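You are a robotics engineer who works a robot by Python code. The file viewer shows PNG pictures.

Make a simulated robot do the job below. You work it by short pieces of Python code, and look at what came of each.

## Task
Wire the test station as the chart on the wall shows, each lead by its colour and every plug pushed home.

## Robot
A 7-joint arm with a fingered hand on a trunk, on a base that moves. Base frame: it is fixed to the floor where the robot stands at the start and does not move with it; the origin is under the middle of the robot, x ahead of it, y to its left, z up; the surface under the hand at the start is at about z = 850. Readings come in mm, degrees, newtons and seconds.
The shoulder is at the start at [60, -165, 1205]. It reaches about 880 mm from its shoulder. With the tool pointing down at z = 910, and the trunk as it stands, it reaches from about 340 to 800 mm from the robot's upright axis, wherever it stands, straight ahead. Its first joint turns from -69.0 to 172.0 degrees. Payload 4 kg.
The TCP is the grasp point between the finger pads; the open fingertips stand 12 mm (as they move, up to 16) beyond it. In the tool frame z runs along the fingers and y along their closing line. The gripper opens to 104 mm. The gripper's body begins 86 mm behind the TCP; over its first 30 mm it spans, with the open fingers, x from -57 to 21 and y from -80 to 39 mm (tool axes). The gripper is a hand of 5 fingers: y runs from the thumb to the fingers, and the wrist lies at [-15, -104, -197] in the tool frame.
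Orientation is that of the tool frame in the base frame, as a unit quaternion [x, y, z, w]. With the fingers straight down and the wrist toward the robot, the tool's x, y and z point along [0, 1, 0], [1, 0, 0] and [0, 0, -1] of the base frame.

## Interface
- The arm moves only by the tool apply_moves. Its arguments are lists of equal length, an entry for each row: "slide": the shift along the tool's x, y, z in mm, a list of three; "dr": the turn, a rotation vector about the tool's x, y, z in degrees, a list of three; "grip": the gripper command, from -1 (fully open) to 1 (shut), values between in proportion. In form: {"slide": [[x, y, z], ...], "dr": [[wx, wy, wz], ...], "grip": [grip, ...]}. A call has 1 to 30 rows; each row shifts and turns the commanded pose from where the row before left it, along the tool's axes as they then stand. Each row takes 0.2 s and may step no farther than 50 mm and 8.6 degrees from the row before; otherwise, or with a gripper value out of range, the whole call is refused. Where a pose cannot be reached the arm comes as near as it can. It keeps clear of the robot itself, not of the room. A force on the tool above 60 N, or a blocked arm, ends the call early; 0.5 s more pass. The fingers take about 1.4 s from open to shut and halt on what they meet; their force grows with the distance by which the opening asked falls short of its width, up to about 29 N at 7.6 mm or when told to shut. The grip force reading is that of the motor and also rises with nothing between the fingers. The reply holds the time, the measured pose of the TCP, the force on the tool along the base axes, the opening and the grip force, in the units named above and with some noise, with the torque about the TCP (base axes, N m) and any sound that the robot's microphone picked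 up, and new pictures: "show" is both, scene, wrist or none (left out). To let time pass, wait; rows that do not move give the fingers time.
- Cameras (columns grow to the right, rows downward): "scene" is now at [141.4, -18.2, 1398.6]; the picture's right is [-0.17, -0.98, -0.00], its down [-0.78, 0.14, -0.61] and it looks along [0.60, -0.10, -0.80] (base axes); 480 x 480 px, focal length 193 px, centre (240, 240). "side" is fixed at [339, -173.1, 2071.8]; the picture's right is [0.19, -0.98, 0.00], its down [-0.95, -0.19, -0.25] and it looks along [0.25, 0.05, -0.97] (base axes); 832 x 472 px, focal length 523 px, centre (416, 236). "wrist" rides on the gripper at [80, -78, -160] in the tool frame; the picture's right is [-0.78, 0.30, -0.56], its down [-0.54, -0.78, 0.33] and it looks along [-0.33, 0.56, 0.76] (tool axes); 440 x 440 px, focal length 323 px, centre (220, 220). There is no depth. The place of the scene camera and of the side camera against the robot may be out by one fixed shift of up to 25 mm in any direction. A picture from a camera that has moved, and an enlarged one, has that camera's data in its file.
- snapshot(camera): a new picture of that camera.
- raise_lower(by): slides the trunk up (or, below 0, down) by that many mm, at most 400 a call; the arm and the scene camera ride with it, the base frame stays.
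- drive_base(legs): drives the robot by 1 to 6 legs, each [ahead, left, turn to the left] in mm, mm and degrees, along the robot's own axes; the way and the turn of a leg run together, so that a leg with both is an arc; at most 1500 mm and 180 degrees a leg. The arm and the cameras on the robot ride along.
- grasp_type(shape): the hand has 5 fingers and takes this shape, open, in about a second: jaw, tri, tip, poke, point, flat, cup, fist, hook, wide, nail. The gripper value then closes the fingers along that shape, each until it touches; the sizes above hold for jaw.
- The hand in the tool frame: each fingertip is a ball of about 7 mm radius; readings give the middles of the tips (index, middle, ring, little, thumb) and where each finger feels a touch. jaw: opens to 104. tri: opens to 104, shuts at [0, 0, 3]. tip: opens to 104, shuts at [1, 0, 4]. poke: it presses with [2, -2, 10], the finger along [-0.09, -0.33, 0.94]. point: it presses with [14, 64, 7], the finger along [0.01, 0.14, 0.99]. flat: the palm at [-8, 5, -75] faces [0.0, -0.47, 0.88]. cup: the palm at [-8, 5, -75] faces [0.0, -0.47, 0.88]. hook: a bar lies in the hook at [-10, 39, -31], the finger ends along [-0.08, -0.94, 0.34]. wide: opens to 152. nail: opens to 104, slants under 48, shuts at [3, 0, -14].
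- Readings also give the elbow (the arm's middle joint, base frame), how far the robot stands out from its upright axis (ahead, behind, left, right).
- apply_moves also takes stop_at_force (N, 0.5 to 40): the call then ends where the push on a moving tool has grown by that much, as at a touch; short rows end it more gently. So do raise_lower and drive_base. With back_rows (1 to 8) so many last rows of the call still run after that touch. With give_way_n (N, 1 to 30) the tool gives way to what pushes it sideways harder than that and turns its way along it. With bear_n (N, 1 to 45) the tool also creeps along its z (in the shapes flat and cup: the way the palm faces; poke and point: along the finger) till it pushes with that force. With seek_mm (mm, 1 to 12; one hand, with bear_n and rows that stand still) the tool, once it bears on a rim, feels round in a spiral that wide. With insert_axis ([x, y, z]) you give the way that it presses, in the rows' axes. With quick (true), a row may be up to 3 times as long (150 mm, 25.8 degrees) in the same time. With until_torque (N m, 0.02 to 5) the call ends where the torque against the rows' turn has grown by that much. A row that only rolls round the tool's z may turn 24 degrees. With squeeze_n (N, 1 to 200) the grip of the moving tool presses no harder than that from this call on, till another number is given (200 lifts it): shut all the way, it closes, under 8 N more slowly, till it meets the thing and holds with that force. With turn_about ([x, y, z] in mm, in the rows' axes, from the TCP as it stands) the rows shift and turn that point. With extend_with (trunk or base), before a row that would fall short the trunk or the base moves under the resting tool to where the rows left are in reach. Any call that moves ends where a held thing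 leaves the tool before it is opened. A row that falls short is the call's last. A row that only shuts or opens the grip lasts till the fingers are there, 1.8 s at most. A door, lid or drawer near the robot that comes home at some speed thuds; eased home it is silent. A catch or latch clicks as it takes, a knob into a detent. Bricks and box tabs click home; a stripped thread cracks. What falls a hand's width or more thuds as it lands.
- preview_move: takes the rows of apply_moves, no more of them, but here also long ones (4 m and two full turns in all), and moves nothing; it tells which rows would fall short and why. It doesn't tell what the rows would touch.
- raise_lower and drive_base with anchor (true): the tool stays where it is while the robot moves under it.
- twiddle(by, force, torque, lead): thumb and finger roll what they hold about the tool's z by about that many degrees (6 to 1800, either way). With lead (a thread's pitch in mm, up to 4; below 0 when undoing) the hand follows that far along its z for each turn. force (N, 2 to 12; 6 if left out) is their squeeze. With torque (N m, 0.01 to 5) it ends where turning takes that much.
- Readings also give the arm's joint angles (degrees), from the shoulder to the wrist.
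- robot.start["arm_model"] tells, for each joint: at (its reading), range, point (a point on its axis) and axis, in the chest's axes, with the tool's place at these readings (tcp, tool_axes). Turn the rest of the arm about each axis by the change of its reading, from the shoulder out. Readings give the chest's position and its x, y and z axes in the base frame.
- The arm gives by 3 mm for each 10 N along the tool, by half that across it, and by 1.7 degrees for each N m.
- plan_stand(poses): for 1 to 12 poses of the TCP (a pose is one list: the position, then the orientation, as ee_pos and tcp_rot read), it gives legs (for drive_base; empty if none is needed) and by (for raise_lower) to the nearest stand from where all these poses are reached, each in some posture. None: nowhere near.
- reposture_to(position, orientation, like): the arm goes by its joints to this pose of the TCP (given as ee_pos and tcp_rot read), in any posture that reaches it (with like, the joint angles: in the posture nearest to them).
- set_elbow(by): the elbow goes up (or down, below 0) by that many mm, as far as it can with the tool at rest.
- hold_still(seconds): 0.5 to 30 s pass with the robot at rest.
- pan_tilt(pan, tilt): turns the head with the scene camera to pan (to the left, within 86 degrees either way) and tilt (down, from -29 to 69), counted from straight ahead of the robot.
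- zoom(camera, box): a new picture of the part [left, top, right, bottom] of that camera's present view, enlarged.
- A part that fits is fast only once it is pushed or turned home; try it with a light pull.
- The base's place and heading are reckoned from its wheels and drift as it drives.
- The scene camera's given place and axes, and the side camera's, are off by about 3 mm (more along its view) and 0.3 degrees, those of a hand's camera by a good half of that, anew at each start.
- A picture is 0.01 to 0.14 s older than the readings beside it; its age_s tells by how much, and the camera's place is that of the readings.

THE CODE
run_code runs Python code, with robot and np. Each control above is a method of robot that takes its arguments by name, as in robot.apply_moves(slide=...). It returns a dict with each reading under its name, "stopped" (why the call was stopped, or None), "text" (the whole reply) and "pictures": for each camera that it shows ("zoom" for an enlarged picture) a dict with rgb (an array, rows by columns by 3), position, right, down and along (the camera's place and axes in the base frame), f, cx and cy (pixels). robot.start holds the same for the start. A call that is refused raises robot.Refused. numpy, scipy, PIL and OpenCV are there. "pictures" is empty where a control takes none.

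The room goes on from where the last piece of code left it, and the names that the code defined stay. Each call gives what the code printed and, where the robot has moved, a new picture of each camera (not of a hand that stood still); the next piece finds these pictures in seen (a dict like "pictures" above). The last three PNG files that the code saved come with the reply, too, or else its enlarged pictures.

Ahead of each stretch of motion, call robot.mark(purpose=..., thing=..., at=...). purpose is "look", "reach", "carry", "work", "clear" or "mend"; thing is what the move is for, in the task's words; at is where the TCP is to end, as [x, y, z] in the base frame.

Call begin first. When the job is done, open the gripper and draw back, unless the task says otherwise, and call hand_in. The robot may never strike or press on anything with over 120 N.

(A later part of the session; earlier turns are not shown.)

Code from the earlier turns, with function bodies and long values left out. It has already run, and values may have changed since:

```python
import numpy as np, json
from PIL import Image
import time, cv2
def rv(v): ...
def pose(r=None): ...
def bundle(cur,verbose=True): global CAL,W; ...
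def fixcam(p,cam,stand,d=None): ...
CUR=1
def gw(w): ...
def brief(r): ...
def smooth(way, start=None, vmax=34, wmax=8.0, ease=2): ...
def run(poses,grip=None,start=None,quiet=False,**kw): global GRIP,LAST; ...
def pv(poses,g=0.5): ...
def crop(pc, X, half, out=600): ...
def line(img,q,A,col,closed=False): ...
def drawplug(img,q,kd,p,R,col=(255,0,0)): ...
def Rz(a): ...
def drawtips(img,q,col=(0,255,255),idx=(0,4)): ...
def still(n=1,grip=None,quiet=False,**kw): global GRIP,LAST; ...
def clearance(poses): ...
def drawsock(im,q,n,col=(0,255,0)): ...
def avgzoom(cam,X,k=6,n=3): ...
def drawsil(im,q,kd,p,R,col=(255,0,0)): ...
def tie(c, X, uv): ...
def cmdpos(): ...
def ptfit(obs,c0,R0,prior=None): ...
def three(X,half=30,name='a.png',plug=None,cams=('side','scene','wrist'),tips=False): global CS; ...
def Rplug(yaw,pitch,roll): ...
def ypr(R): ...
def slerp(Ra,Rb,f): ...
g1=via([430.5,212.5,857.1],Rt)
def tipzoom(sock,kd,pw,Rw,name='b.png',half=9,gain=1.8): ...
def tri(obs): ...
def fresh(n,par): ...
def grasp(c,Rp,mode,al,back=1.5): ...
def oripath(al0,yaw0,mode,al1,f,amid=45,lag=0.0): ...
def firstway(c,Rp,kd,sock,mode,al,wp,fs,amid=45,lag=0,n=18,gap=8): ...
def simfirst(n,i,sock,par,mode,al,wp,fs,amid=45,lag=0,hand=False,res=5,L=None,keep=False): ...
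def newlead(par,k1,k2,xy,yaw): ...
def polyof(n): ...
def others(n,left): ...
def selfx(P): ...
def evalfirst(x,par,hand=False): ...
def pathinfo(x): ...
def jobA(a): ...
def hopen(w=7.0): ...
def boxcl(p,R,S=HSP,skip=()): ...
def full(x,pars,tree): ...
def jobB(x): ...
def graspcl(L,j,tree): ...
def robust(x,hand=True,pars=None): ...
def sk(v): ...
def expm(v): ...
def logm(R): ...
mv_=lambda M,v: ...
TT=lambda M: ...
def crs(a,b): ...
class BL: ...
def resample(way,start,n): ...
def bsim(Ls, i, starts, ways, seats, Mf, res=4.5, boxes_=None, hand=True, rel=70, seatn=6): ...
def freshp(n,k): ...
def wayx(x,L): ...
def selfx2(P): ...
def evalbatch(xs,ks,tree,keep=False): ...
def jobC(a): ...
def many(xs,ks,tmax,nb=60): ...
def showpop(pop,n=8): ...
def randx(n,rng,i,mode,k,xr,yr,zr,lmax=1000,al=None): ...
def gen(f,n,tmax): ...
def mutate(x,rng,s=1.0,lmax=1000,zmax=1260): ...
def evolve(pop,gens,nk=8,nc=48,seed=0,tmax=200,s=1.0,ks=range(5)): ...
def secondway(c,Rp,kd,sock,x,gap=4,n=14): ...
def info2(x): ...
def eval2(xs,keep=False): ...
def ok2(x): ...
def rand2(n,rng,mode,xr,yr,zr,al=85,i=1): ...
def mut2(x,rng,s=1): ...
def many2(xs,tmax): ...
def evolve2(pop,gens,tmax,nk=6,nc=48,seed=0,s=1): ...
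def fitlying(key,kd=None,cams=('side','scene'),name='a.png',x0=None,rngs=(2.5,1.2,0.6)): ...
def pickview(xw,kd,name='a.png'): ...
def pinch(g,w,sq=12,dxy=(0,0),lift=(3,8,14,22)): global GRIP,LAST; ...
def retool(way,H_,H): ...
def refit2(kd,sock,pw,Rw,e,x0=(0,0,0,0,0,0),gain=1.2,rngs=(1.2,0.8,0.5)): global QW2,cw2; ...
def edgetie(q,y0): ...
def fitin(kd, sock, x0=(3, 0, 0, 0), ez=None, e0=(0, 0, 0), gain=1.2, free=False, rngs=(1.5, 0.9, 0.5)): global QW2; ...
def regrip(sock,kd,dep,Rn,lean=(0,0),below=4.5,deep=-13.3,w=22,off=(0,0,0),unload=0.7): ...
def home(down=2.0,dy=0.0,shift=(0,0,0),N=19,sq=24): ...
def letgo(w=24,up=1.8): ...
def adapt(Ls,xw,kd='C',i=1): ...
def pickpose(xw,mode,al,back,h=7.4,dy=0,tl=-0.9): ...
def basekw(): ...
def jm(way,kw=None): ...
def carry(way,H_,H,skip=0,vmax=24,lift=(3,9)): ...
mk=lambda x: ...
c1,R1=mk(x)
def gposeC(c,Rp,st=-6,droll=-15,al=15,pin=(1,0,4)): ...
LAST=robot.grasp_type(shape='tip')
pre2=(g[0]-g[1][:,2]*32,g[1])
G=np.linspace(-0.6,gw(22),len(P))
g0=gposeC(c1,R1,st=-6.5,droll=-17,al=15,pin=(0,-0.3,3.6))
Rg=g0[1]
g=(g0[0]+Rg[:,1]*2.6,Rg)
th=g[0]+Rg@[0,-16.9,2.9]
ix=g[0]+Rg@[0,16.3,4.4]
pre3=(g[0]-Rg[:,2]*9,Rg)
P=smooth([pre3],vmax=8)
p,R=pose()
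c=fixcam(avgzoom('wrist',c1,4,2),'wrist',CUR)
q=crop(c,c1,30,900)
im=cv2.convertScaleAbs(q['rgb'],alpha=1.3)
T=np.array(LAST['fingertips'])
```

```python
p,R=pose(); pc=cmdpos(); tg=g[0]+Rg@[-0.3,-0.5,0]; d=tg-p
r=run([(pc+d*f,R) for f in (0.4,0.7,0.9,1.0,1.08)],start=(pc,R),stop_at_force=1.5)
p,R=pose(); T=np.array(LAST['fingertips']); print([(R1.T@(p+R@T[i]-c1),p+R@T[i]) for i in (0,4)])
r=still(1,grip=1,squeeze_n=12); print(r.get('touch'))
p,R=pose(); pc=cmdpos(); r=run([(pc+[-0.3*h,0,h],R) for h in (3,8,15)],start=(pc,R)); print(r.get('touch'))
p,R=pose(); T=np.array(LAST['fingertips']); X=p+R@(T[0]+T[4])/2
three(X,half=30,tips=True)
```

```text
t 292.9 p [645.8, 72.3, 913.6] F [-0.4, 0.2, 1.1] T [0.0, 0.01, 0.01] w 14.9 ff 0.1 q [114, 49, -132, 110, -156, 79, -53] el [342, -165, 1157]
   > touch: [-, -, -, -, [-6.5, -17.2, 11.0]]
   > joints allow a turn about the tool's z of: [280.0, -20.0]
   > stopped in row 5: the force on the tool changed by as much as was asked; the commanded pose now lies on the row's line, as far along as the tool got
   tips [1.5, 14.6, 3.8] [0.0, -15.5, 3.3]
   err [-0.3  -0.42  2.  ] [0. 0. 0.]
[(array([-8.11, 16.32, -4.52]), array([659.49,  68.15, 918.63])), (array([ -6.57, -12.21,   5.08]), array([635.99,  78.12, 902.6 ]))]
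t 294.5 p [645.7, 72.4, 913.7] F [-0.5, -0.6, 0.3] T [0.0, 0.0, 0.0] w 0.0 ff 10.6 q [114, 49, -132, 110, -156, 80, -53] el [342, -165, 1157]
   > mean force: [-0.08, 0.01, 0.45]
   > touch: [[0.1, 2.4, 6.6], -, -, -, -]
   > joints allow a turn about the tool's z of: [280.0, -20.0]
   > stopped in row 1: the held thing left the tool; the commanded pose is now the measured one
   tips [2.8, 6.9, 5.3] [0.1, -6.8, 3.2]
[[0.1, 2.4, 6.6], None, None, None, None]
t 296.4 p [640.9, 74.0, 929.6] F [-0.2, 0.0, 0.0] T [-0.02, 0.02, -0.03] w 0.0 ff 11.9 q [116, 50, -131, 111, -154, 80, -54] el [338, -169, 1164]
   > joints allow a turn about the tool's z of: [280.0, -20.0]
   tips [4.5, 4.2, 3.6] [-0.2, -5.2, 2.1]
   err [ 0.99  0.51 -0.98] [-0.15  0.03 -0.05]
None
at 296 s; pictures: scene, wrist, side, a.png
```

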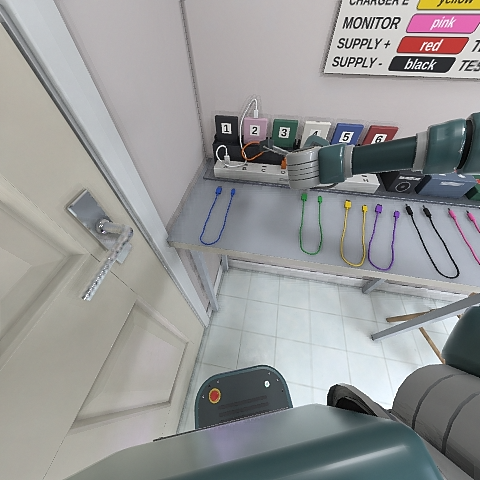

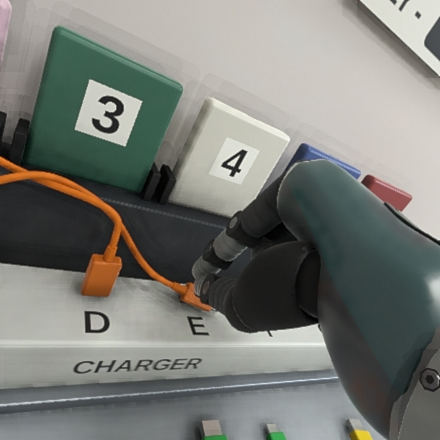

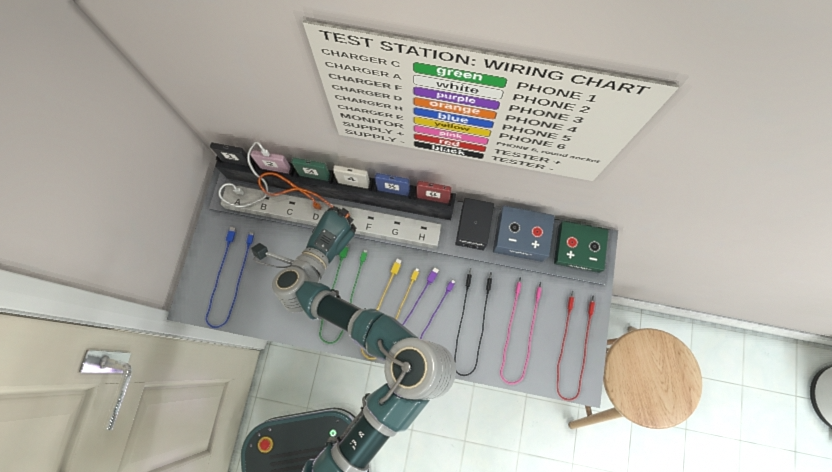

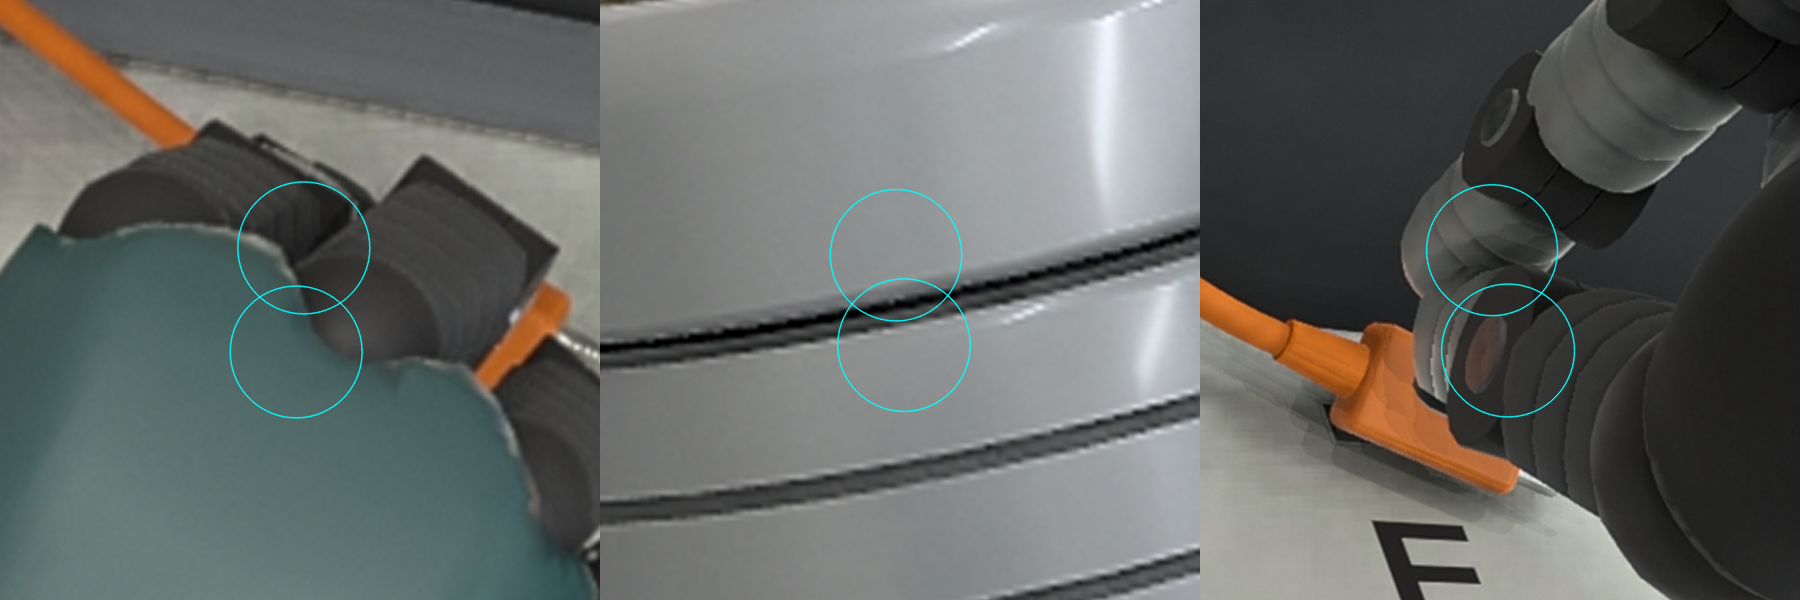

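```python
X=np.array([652,62,901.]); cw=fixcam(avgzoom('wrist',X,3.3,3),'wrist',CUR); QW=crop(cw,X,30,800); ct=fixcam(avgzoom('side',X,6,3),'side',CUR); QT=crop(ct,X,30,800)
a=cv2.convertScaleAbs(QW['rgb'],alpha=1.5); drawsock(a,QW,'E'); b=QT['rgb'].copy(); drawsock(b,QT,'E')
Image.fromarray(np.hstack([a,b])).save('a.png')
```

```text
at 296 s; pictures: a.png
```

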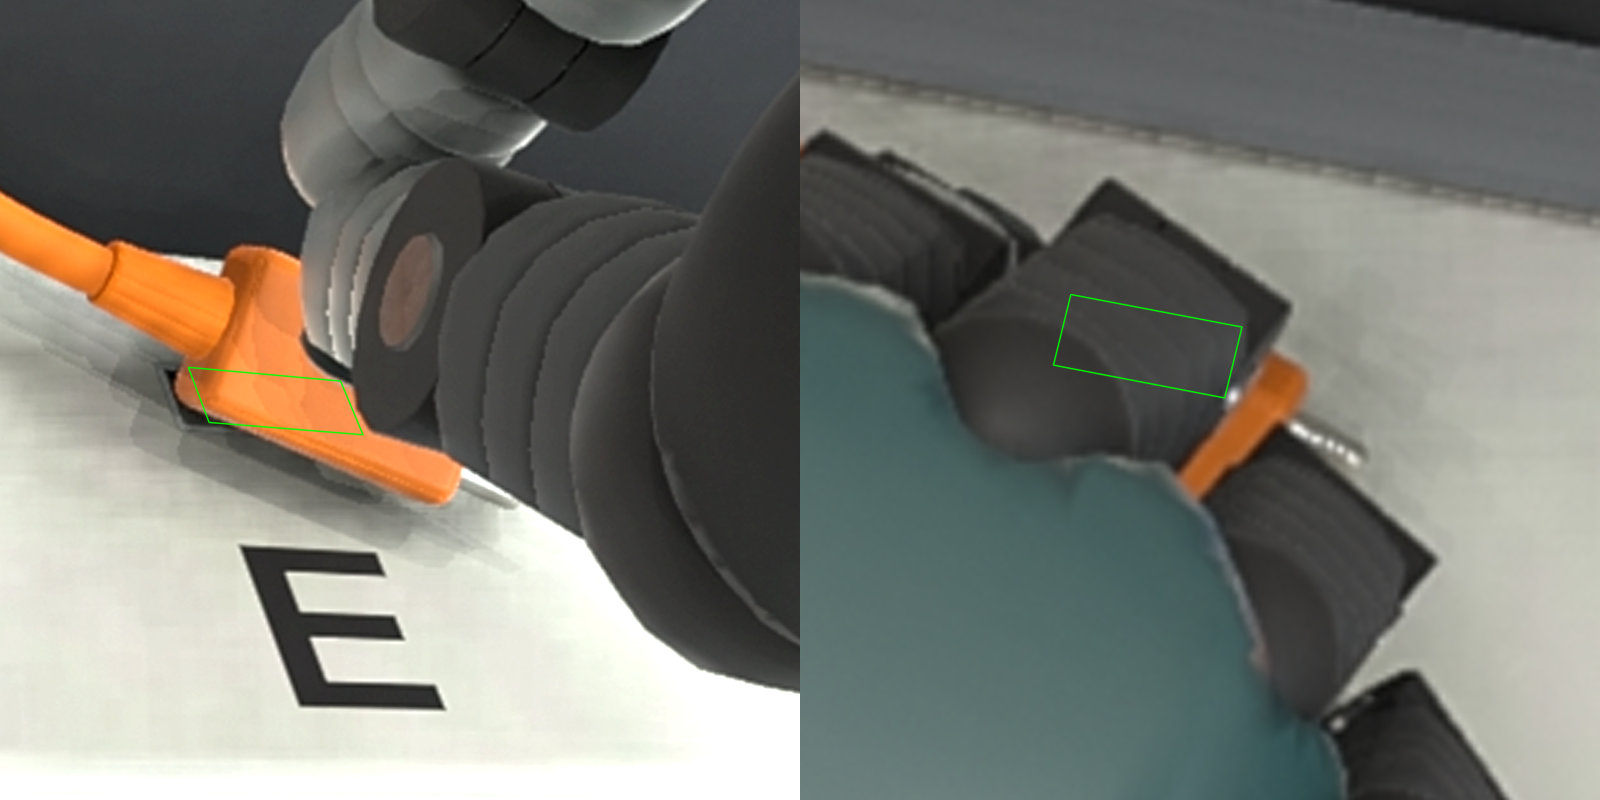

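```python
QW2,e=tie(QW,W['E']+[2.85,6.7,0],np.array([159,367.])); print(e)
obs=[(QW2,(-10.5,-5.5,3.1),(200,380),5),(QW2,(-10.5,5.5,3.1),(270,255),5),(QW2,(10.5,-5.5,3.1),(455,482),4),(QW2,(-10.5,-5.5,-3.1),(180,393),5),(QW2,(10.5,-5.5,-3.1),(438,500),6),(QW2,(-10.5,5.5,-3.1),(236,252),5),(QW2,(-20,0,0),(103,272),5),(QT,(10.5,5.5,-3.0),(500,372),8),(QT,(17.2,3.8,0),(562,458),6)]
c2,R2=ptfit(obs,np.array([652,62,903.]),Rplug(-105,-15,35)); print(c2,ypr(R2))
cw2=dict(cw); cw2['position']=np.array(cw['position'])+e
for v in ([17.2,-4,-1.25],[17.2,4,-1.25],[11,-6,-3.5],[11,6,-3.5],[-11,-6,-3.5],[-11,6,-3.5]): print(v,c2+R2@np.array(v))
out=[]
for q in (QW2,QT):
    im=cv2.convertScaleAbs(q['rgb'],alpha=1.3); drawplug(im,q,'C',c2,R2); drawsock(im,q,'E'); out.append(im)
Image.fromarray(np.hstack(out)).save('a.png')
```

```text
[-0.6  -1.96  0.82]
fit [  0.02   3.4    0.7  -13.59  -5.28  -6.33] res [ 1.2  1.7 -2.4 -1.8  1.5  2.3  0.3 -0.6 -1.2 -1.6 -0.8 -0.1 -0.5 -0.4  1.4  1.  -0.1  0.2]
[652.02  65.4  903.7 ] [-110.   -4.   44.]
[17.2, -4, -1.25] [644.39  50.15 898.94]
[17.2, 4, -1.25] [649.66  47.88 904.51]
[11, -6, -3.5] [646.68  56.1  896.33]
[11, 6, -3.5] [654.6   52.69 904.68]
[-11, -6, -3.5] [654.15  76.75 897.71]
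[-11, 6, -3.5] [662.06  73.34 906.06]
at 296 s; pictures: a.png
```

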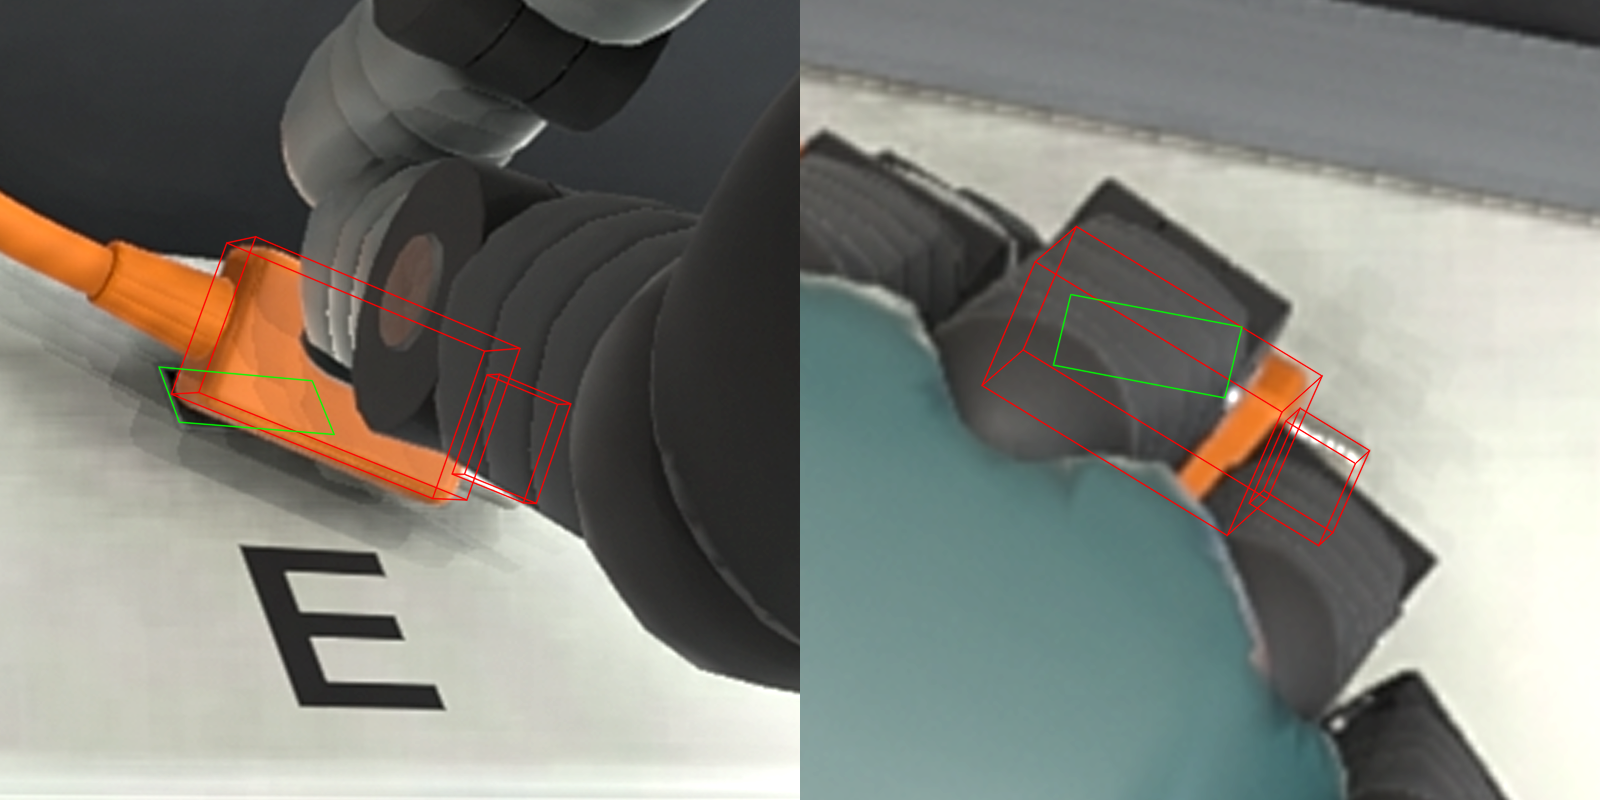

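```python
def Rpd(az,tilt,lean):
    # palm down; closing line at azimuth az, far end up by tilt; lean>0: hand toward tool +x
    return Rz(az)@rv([0,-np.radians(tilt),0])@np.array([[0,1,0],[1,0,0],[0,0,-1.]])@rv([0,-np.radians(lean),0])
Rs=Rpd(-18,9,8); print(Rs.T.round(2))
u=Rz(-18)[:,0]; ixb=np.r_[(c2+R2[:,0]*(-2)+u*17.5)[:2],903.6]
ps=ixb-Rs@[0,34,-10.]; up_=(ps+[-6,2,34],Rs)
print('tcp',ps,'thumb',ps+Rs@[1,-35,-10.],'PIP',ps+Rs@[0,55,-38.],clearance([(ps,Rs)]))
P=smooth([up_],vmax=12); print(pv(P+[(ps,Rs)]),jm([up_,(ps,Rs)]))
r=run(P); LAST=robot.grasp_type(shape='nail'); GRIP=-1.0; brief(LAST)
P=smooth([(ps+[-2,0,16],Rs)],vmax=6); r=run(P,grip=gw(54)); r=still(1); p,R=pose(); T=np.array(LAST['fingertips']); print(T[[0,4]],p+R@T[0],p+R@T[4])
three(c2,half=55,tips=True,plug=('C',c2,R2))
```

```text
[[ 0.33  0.94 -0.14]
 [ 0.94 -0.31  0.16]
 [ 0.1  -0.18 -0.98]]
tcp [638.45  70.45 888.5 ] thumb [604.86  83.87 892.67] PIP [686.15  60.51 934.27] {'charger': (-2.7, 0, [3, -14, -14]), 'rack': (11.1, 0, [3, 44, -38])}
every row is in reach [30. 33.]
t 298.1 p [632.2, 71.8, 921.2] F [-0.3, -0.5, 0.4] T [-0.03, 0.0, 0.0] w 0.0 ff 11.7 q [118, 44, -125, 95, -119, 79, -90] el [346, -141, 1180]
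   > joints allow a turn about the tool's z of: [110.0, -60.0]
   tips [4.5, 4.2, 3.6] [-0.2, -5.2, 2.1]
   err [-0.25 -0.65 -1.3 ] [ 0.17 -0.2   0.  ]
t 299.0 p [632.3, 71.6, 920.9] F [-0.4, 0.2, -0.6] T [-0.02, 0.02, 0.03] w 91.0 ff 0.1 q [118, 44, -125, 95, -119, 79, -90] el [346, -141, 1180]
   tips [1.7, 55.8, 3.4] [-0.3, -54.1, 2.9]
t 300.5 p [636.3, 70.1, 905.3] F [-0.2, 0.4, -0.2] T [0.0, -0.01, -0.01] w 54.2 ff 0.0 q [116, 44, -125, 94, -121, 78, -89] el [351, -139, 1174]
   > joints allow a turn about the tool's z of: [110.0, -60.0]
   tips [-0.2, 33.7, -9.7] [-0.7, -34.3, -9.9]
   err [-0.15 -0.35  0.8 ] [ 0.01 -0.17 -0.01]
t 300.8 p [636.2, 70.1, 905.3] F [-0.4, 0.0, 0.5] T [0.0, 0.0, 0.02] w 54.4 ff 0.1 q [116, 44, -125, 95, -121, 78, -89] el [351, -139, 1174]
   > mean force: [-0.11, 0.19, 0.23]
   > joints allow a turn about the tool's z of: [110.0, -60.0]
   tips [-0.2, 33.7, -9.7] [-0.7, -34.3, -9.9]
[[ -0.2  33.7  -9.7]
 [ -0.7 -34.3  -9.9]] [666.73  61.37 920.18] [602.71  81.7  909.62]
at 301 s; pictures: scene, wrist, side, a.png
```

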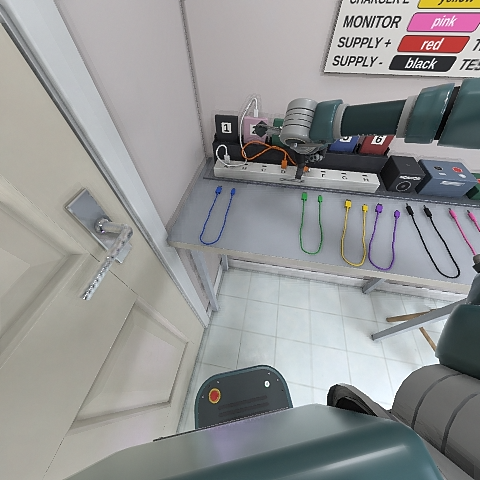

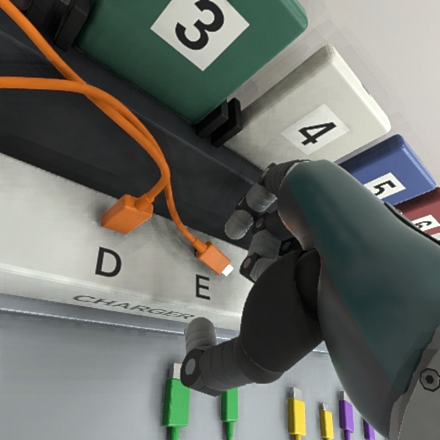

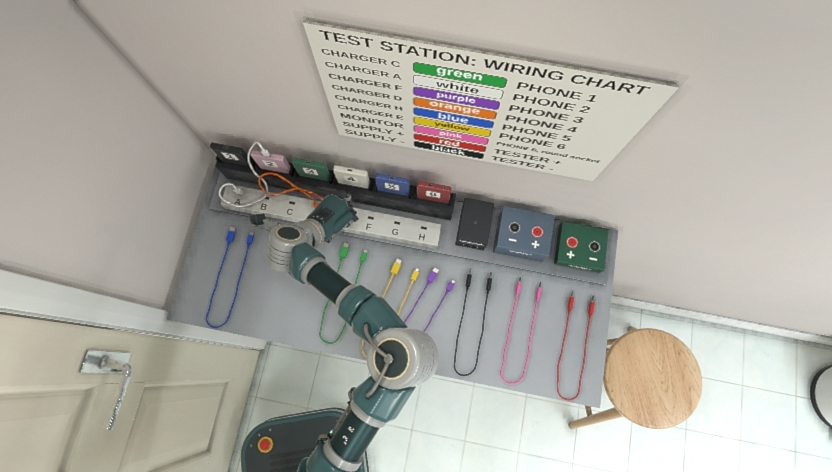

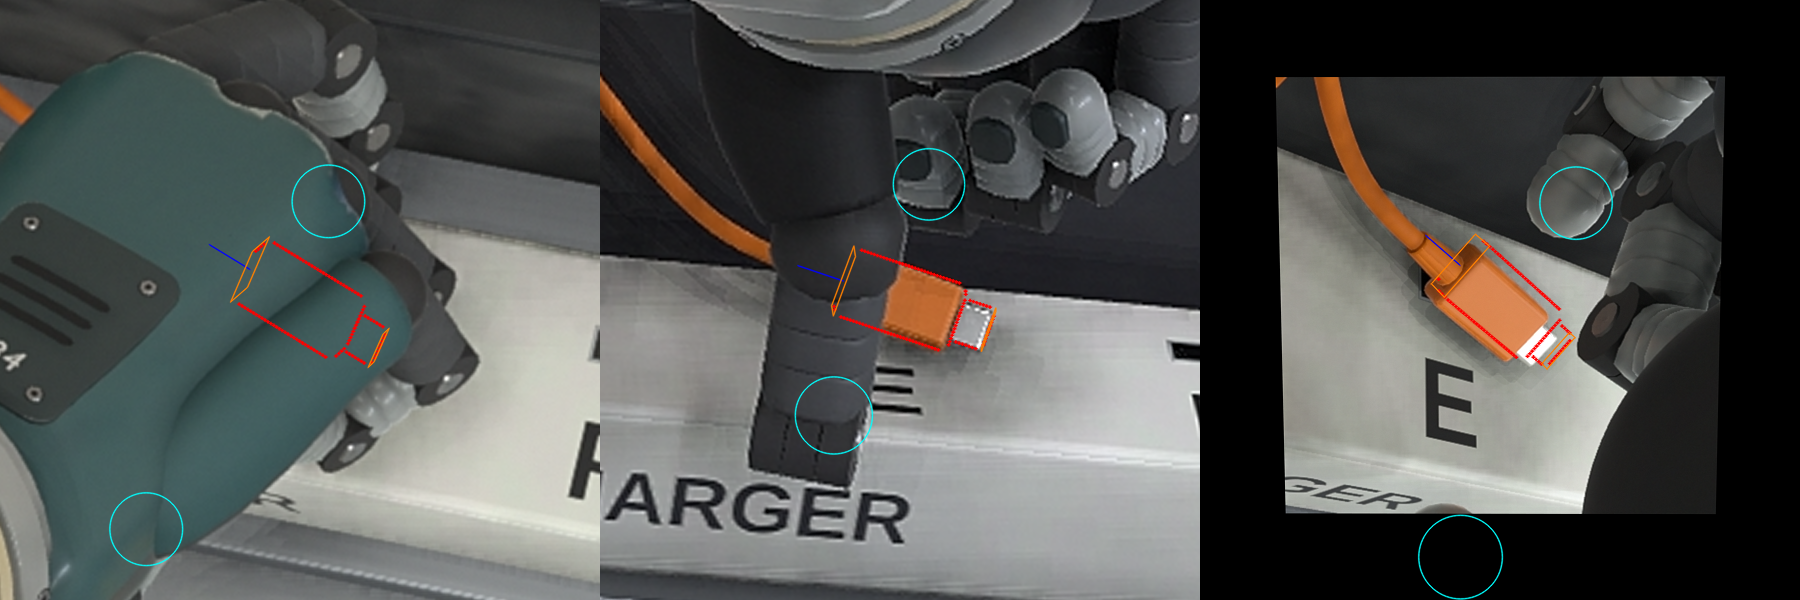

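```python
p,R=pose(); pc=cmdpos(); d=ps-p
way=[(pc+d*f,R) for f in (0.3,0.6,0.85,1.0)]+[(pc+d-u*s,R) for s in (3,7,11,15,19,22,24)]
r=run(way,start=(pc,R),stop_at_force=2.5)
p,R=pose(); T=np.array(LAST['fingertips']); print(p+R@T[0])
three(c2-u*18,half=35,tips=True)
```

```text
t 303.9 p [617.0, 77.6, 888.7] F [-0.2, 0.2, 1.2] T [0.0, -0.03, 0.0] w 54.0 ff 0.1 q [115, 44, -125, 99, -122, 80, -84] el [349, -138, 1167]
   > touch: [[2.5, 32.4, -1.9], -, -, -, -]
   > joints allow a turn about the tool's z of: [130.0, -60.0]
   tips [0.4, 34.4, -9.8] [-0.7, -34.3, -9.9]
   err [ 0.41 -1.09  0.55] [-0.23  0.11 -0.12]
[648.39  69.23 903.68]
at 304 s; pictures: scene, wrist, side, a.png
```

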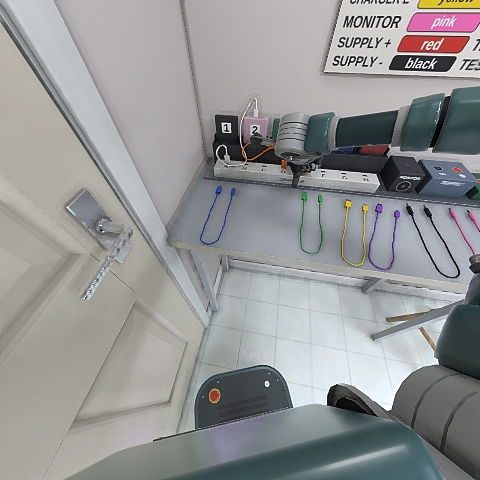

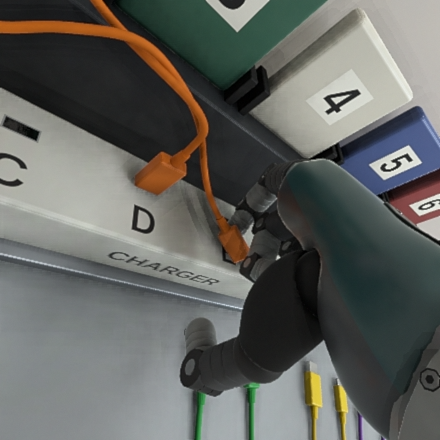

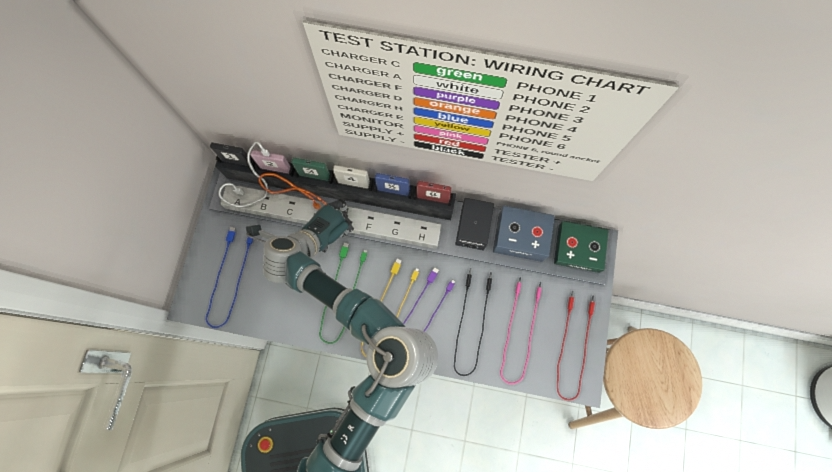

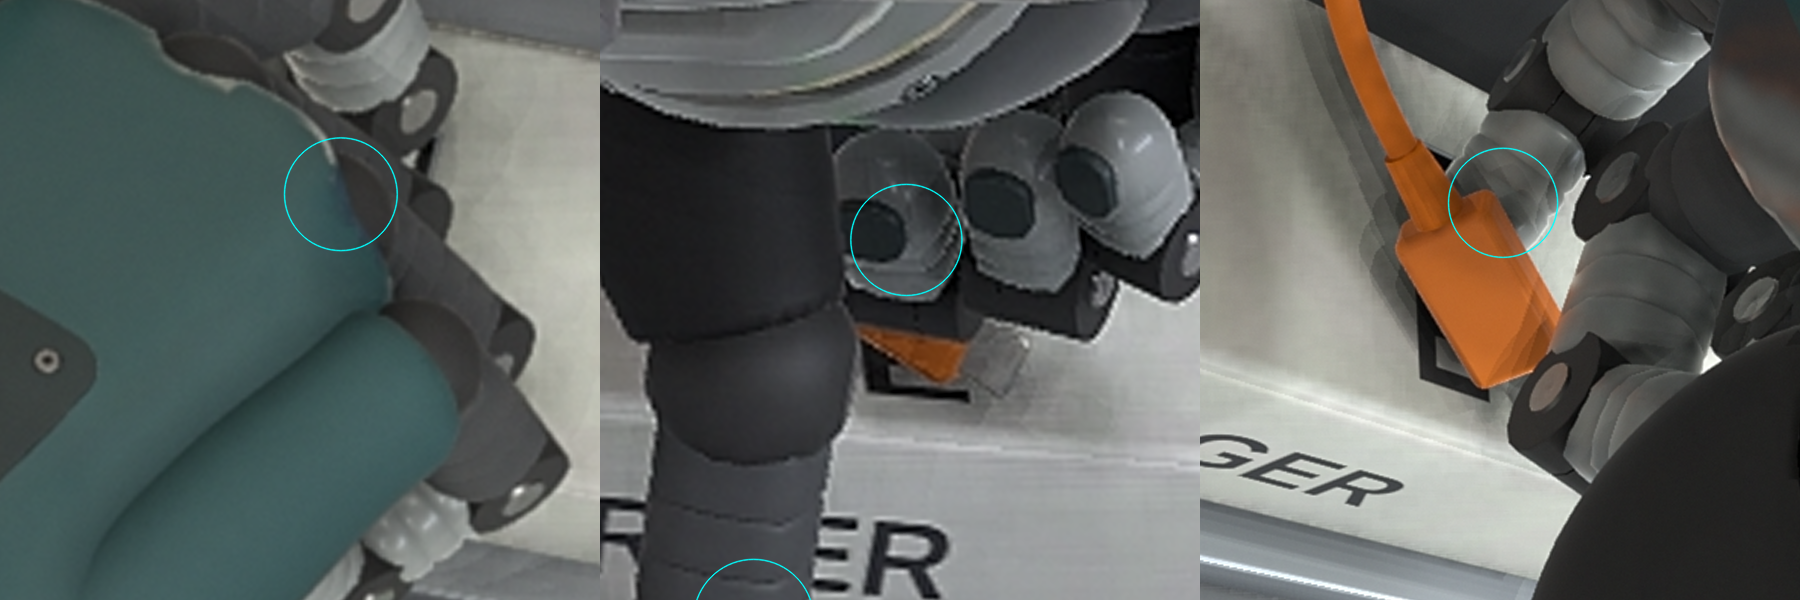

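```python
X=np.array([637,70,901.]); cw=fixcam(avgzoom('wrist',X,3.3,3),'wrist',CUR); QW=crop(cw,X,25,800); cs_=fixcam(avgzoom('scene',X,6,3),'scene',CUR); QS=crop(cs_,X,25,800)
a=cv2.convertScaleAbs(QW['rgb'],alpha=1.7); b=cv2.convertScaleAbs(QS['rgb'],alpha=1.4)
Image.fromarray(np.hstack([a,b])).save('a.png')
# wrist camera offset from socket C
q=crop(fixcam(avgzoom('wrist',W['C'],4,2),'wrist',CUR),W['C'],15,600); im=q['rgb'].copy(); drawsock(im,q,'C'); Image.fromarray(im).save('b.png'); QC=q
```

```text
at 304 s; pictures: a.png, b.png
```

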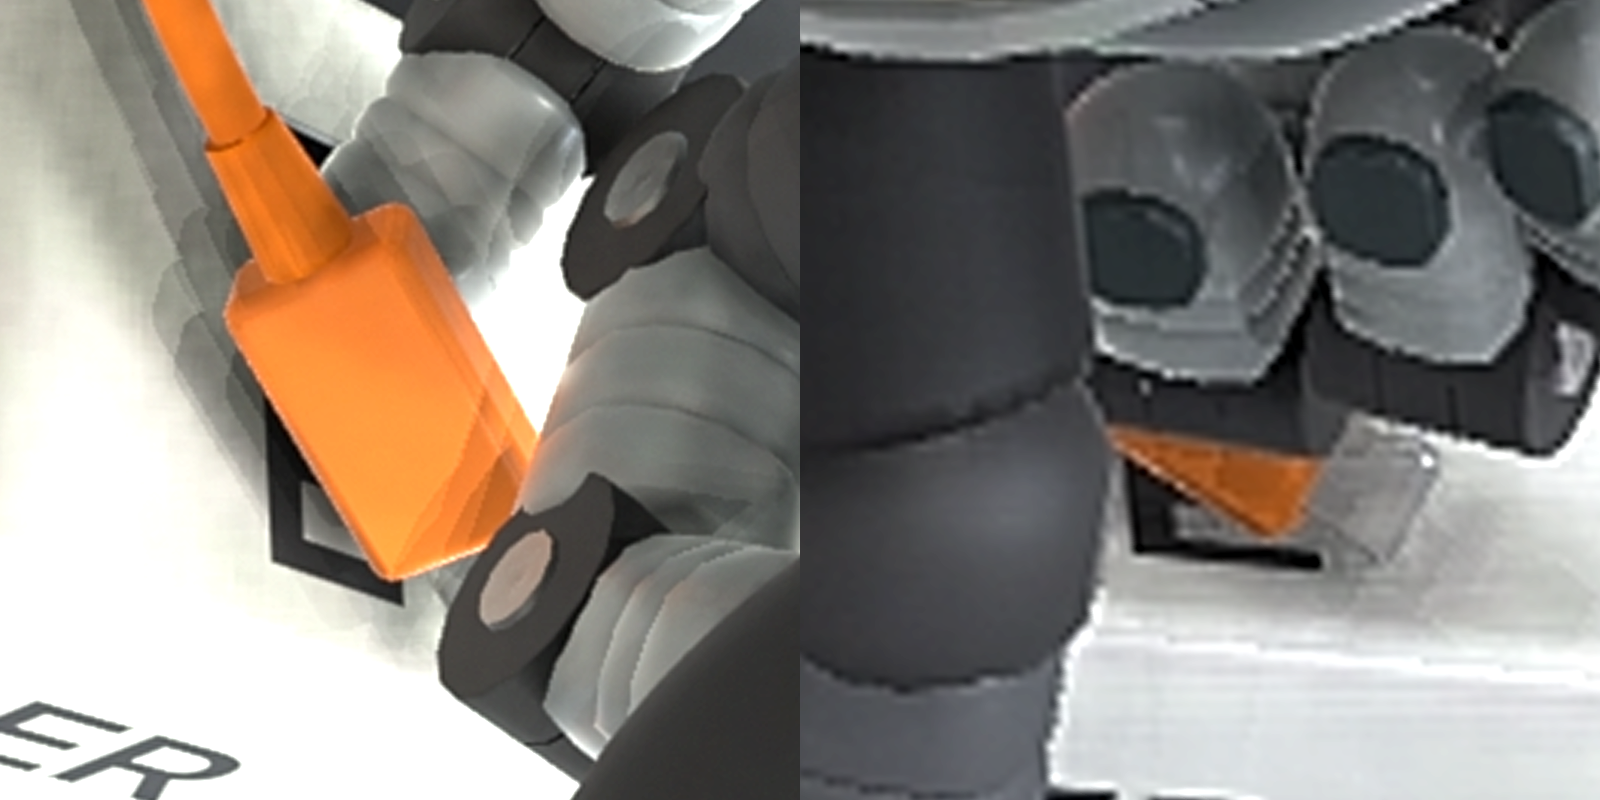

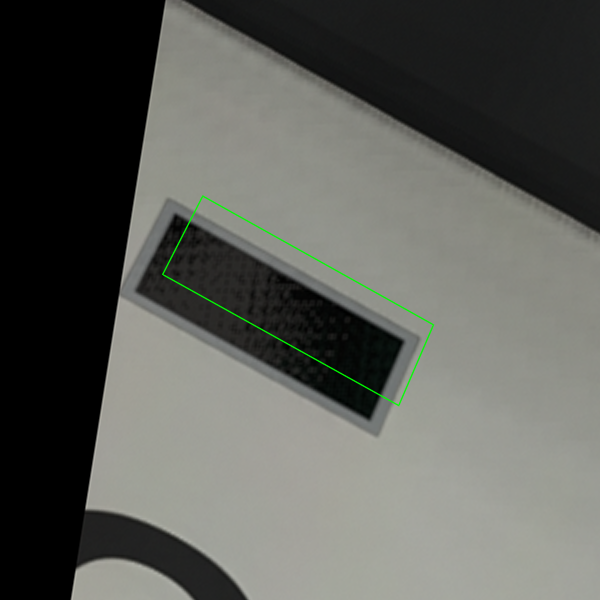

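```python
_,e=tie(QC,W['C'],np.array([271,317.])); print(e)
QW2=dict(QW); QW2['position']=np.array(QW['position'])+e; cw2=dict(cw); cw2['position']=np.array(cw['position'])+e
obs=[(QW2,(-10.6,-5.6,3.1),(228,318),4),(QW2,(-10.6,5.6,3.1),(385,248),6),(QW2,(10.6,-5.6,3.1),(388,578),4),(QW2,(-10.6,5.6,-3.1),(408,207),4),(QW2,(-10.6,-5.6,-3.1),(245,272),7),(QW2,(-20,0,0),(238,128),5),(QS,(10.6,-5.6,0),(478,532),8),(QS,(17.2,3.8,0.8),(635,460),5),(QS,(17.2,-3.8,0),(580,568),6)]
c3,R3=ptfit(obs,np.array([637,70,903.]),Rplug(-120,-15,35)); print(c3,ypr(R3))
mk=lambda x:(c3+x[:3],rv(np.radians(x[3:]))@R3)
for v in ([17.2,-4,-1.25],[17.2,4,-1.25],[11,-6,-3.5],[11,6,-3.5],[-11,-6,-3.5],[-11,6,-3.5]): print(v,c3+R3@np.array(v))
out=[]
for q in (QW2,QS):
    im=cv2.convertScaleAbs(q['rgb'],alpha=1.3); drawplug(im,q,'C',c3,R3); drawtips(im,q); out.append(im)
Image.fromarray(np.hstack(out)).save('a.png')
p,R=pose(); T=np.array(LAST['fingertips']); print(R3.T@(p+R@T[0]-c3))
```

```text
[ 1.08 -0.85  0.97]
fit [  0.03   1.27   0.46 -24.78 -30.32 -13.27] res [-0.3 -0.4  1.1  0.5 -0.2  2.2 -1.1 -1.2 -0.3 -0.7  0.8  0.6  1.  -0.4 -0.6  0.5  0.7 -1.1]
[637.03  71.27 903.46] [-125.  -10.   75.]
[17.2, -4, -1.25] [627.92  57.88 896.31]
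[17.2, 4, -1.25] [628.87  55.57 903.91]
[11, -6, -3.5] [633.01  62.32 894.92]
[11, 6, -3.5] [634.43  58.85 906.31]
[-11, -6, -3.5] [645.37  80.1  898.79]
[-11, 6, -3.5] [646.79  76.63 910.18]
[ -4.77   2.15 -10.28]
at 304 s; pictures: a.png
```

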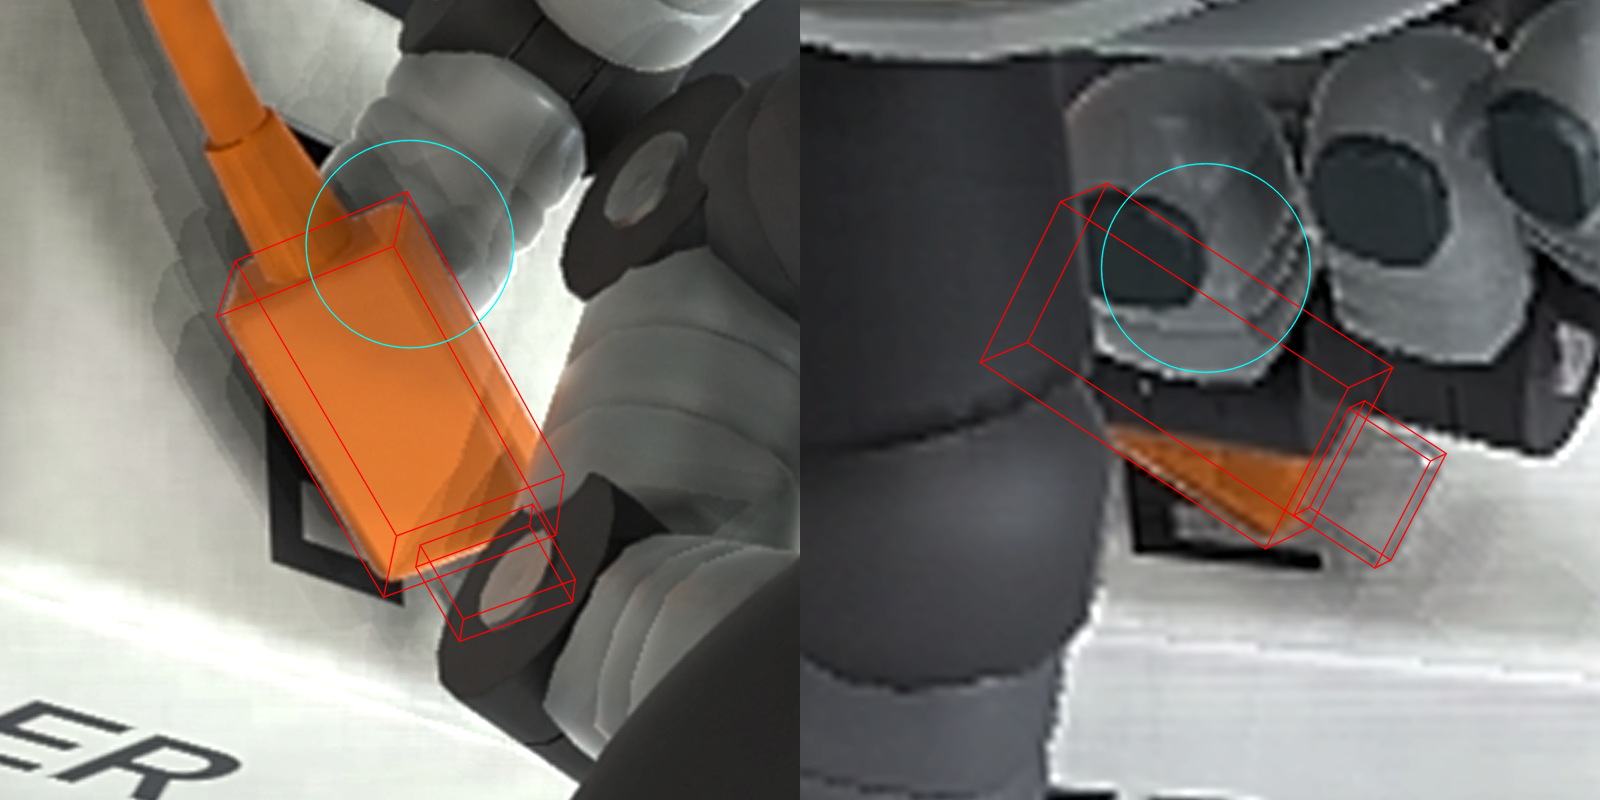

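```python
Rs2=Rpd(-32,0.9,5); u2=Rz(-32)[:,0]; NP=np.array([3.2,-1.2,-14.])
ctr=np.r_[c3[:2]-u2*2,923.5]; g1=(ctr-Rs2@NP,Rs2); print(clearance([g1]),jm([g1]))
p,R=pose(); pc=cmdpos()
way=[(pc+u*2+[0,0,4],R),(pc+u*4+[0,0,14],R),(pc+u*8+[0,0,23],slerp(R,Rs2,0.3)),(0.5*(pc+u*8+[0,0,23]+g1[0])+[0,0,2],slerp(R,Rs2,0.7)),g1,g1,g1]
r=run(way,start=(pc,R),grip=[gw(54),gw(54),gw(50),gw(36),gw(22),gw(10),gw(4)]); r=still(1,grip=gw(4))
p,R=pose(); T=np.array(LAST['fingertips']); print(p+R@T[0],p+R@T[4])
X=np.array([638,70,901.]); cw=fixcam(avgzoom('wrist',X,3.3,3),'wrist',CUR); QW=crop(cw,X,25,800); cs_=fixcam(avgzoom('scene',X,6,3),'scene',CUR); QS=crop(cs_,X,25,800)
a=cv2.convertScaleAbs(QW['rgb'],alpha=1.5); b=cv2.convertScaleAbs(QS['rgb'],alpha=1.3); drawsock(a,QW,'E'); drawtips(a,QW); drawtips(b,QS)
Image.fromarray(np.hstack([a,b])).save('a.png')
```

```text
Traceback (most recent call last):
  File "code270", line 2, in <module>
    ctr=np.r_[c3[:2]-u2*2,923.5]; g1=(ctr-Rs2@NP,Rs2); print(clearance([g1]),jm([g1]))
              ~~~~~~^~~~~
ValueError: operands could not be broadcast together with shapes (2,) (3,)
at 304 s; pictures: none, as the robot has not moved
```

```python
ctr=np.r_[(c3-u2*2)[:2],923.5]; g1=(ctr-Rs2@NP,Rs2); print(clearance([g1]),jm([g1]))
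p,R=pose(); pc=cmdpos()
way=[(pc+u*2+[0,0,4],R),(pc+u*4+[0,0,14],R),(pc+u*8+[0,0,23],slerp(R,Rs2,0.3)),(0.5*(pc+u*8+[0,0,23]+g1[0])+[0,0,2],slerp(R,Rs2,0.7)),g1,g1,g1]
r=run(way,start=(pc,R),grip=[gw(54),gw(54),gw(50),gw(36),gw(22),gw(10),gw(4)]); r=still(1,grip=gw(4))
p,R=pose(); T=np.array(LAST['fingertips']); print(p+R@T[0],p+R@T[4])
X=np.array([638,70,901.]); cw=fixcam(avgzoom('wrist',X,3.3,3),'wrist',CUR); QW=crop(cw,X,25,800); cs_=fixcam(avgzoom('scene',X,6,3),'scene',CUR); QS=crop(cs_,X,25,800)
a=cv2.convertScaleAbs(QW['rgb'],alpha=1.5); b=cv2.convertScaleAbs(QS['rgb'],alpha=1.3); drawsock(a,QW,'E'); drawtips(a,QW); drawtips(b,QS)
Image.fromarray(np.hstack([a,b])).save('a.png')
```

```text
{'charger': (21.0, 0, [3, 13, -13]), 'rack': (16.5, 0, [3, 44, -38])} [29.]
t 307.5 p [633.8, 67.3, 909.3] F [0.4, -0.1, 0.2] T [0.01, 0.03, 0.01] w 4.4 ff 0.1 q [114, 42, -121, 86, -109, 84, -86] el [358, -126, 1172]
   > mean force: [0.03, 0.06, 0.1]
   > joints allow a turn about the tool's z of: [80.0, -70.0]
   tips [4.0, 8.5, -14.0] [3.6, -10.0, -16.0]
   err [-0.4  -0.54 -0.55] [ 0.21  0.33 -0.02]
t 307.8 p [633.8, 67.3, 909.3] F [-0.9, -0.2, 1.0] T [0.0, 0.0, 0.04] w 4.8 ff 0.0 q [114, 42, -121, 86, -109, 84, -86] el [358, -126, 1172]
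   > mean force: [0.08, 0.18, 0.13]
   > joints allow a turn about the tool's z of: [80.0, -70.0]
   tips [4.1, 9.6, -14.2] [3.9, -9.7, -15.4]
[644.66  66.79 923.17] [628.24  76.95 924.22]
at 308 s; pictures: scene, wrist, side, a.png
```

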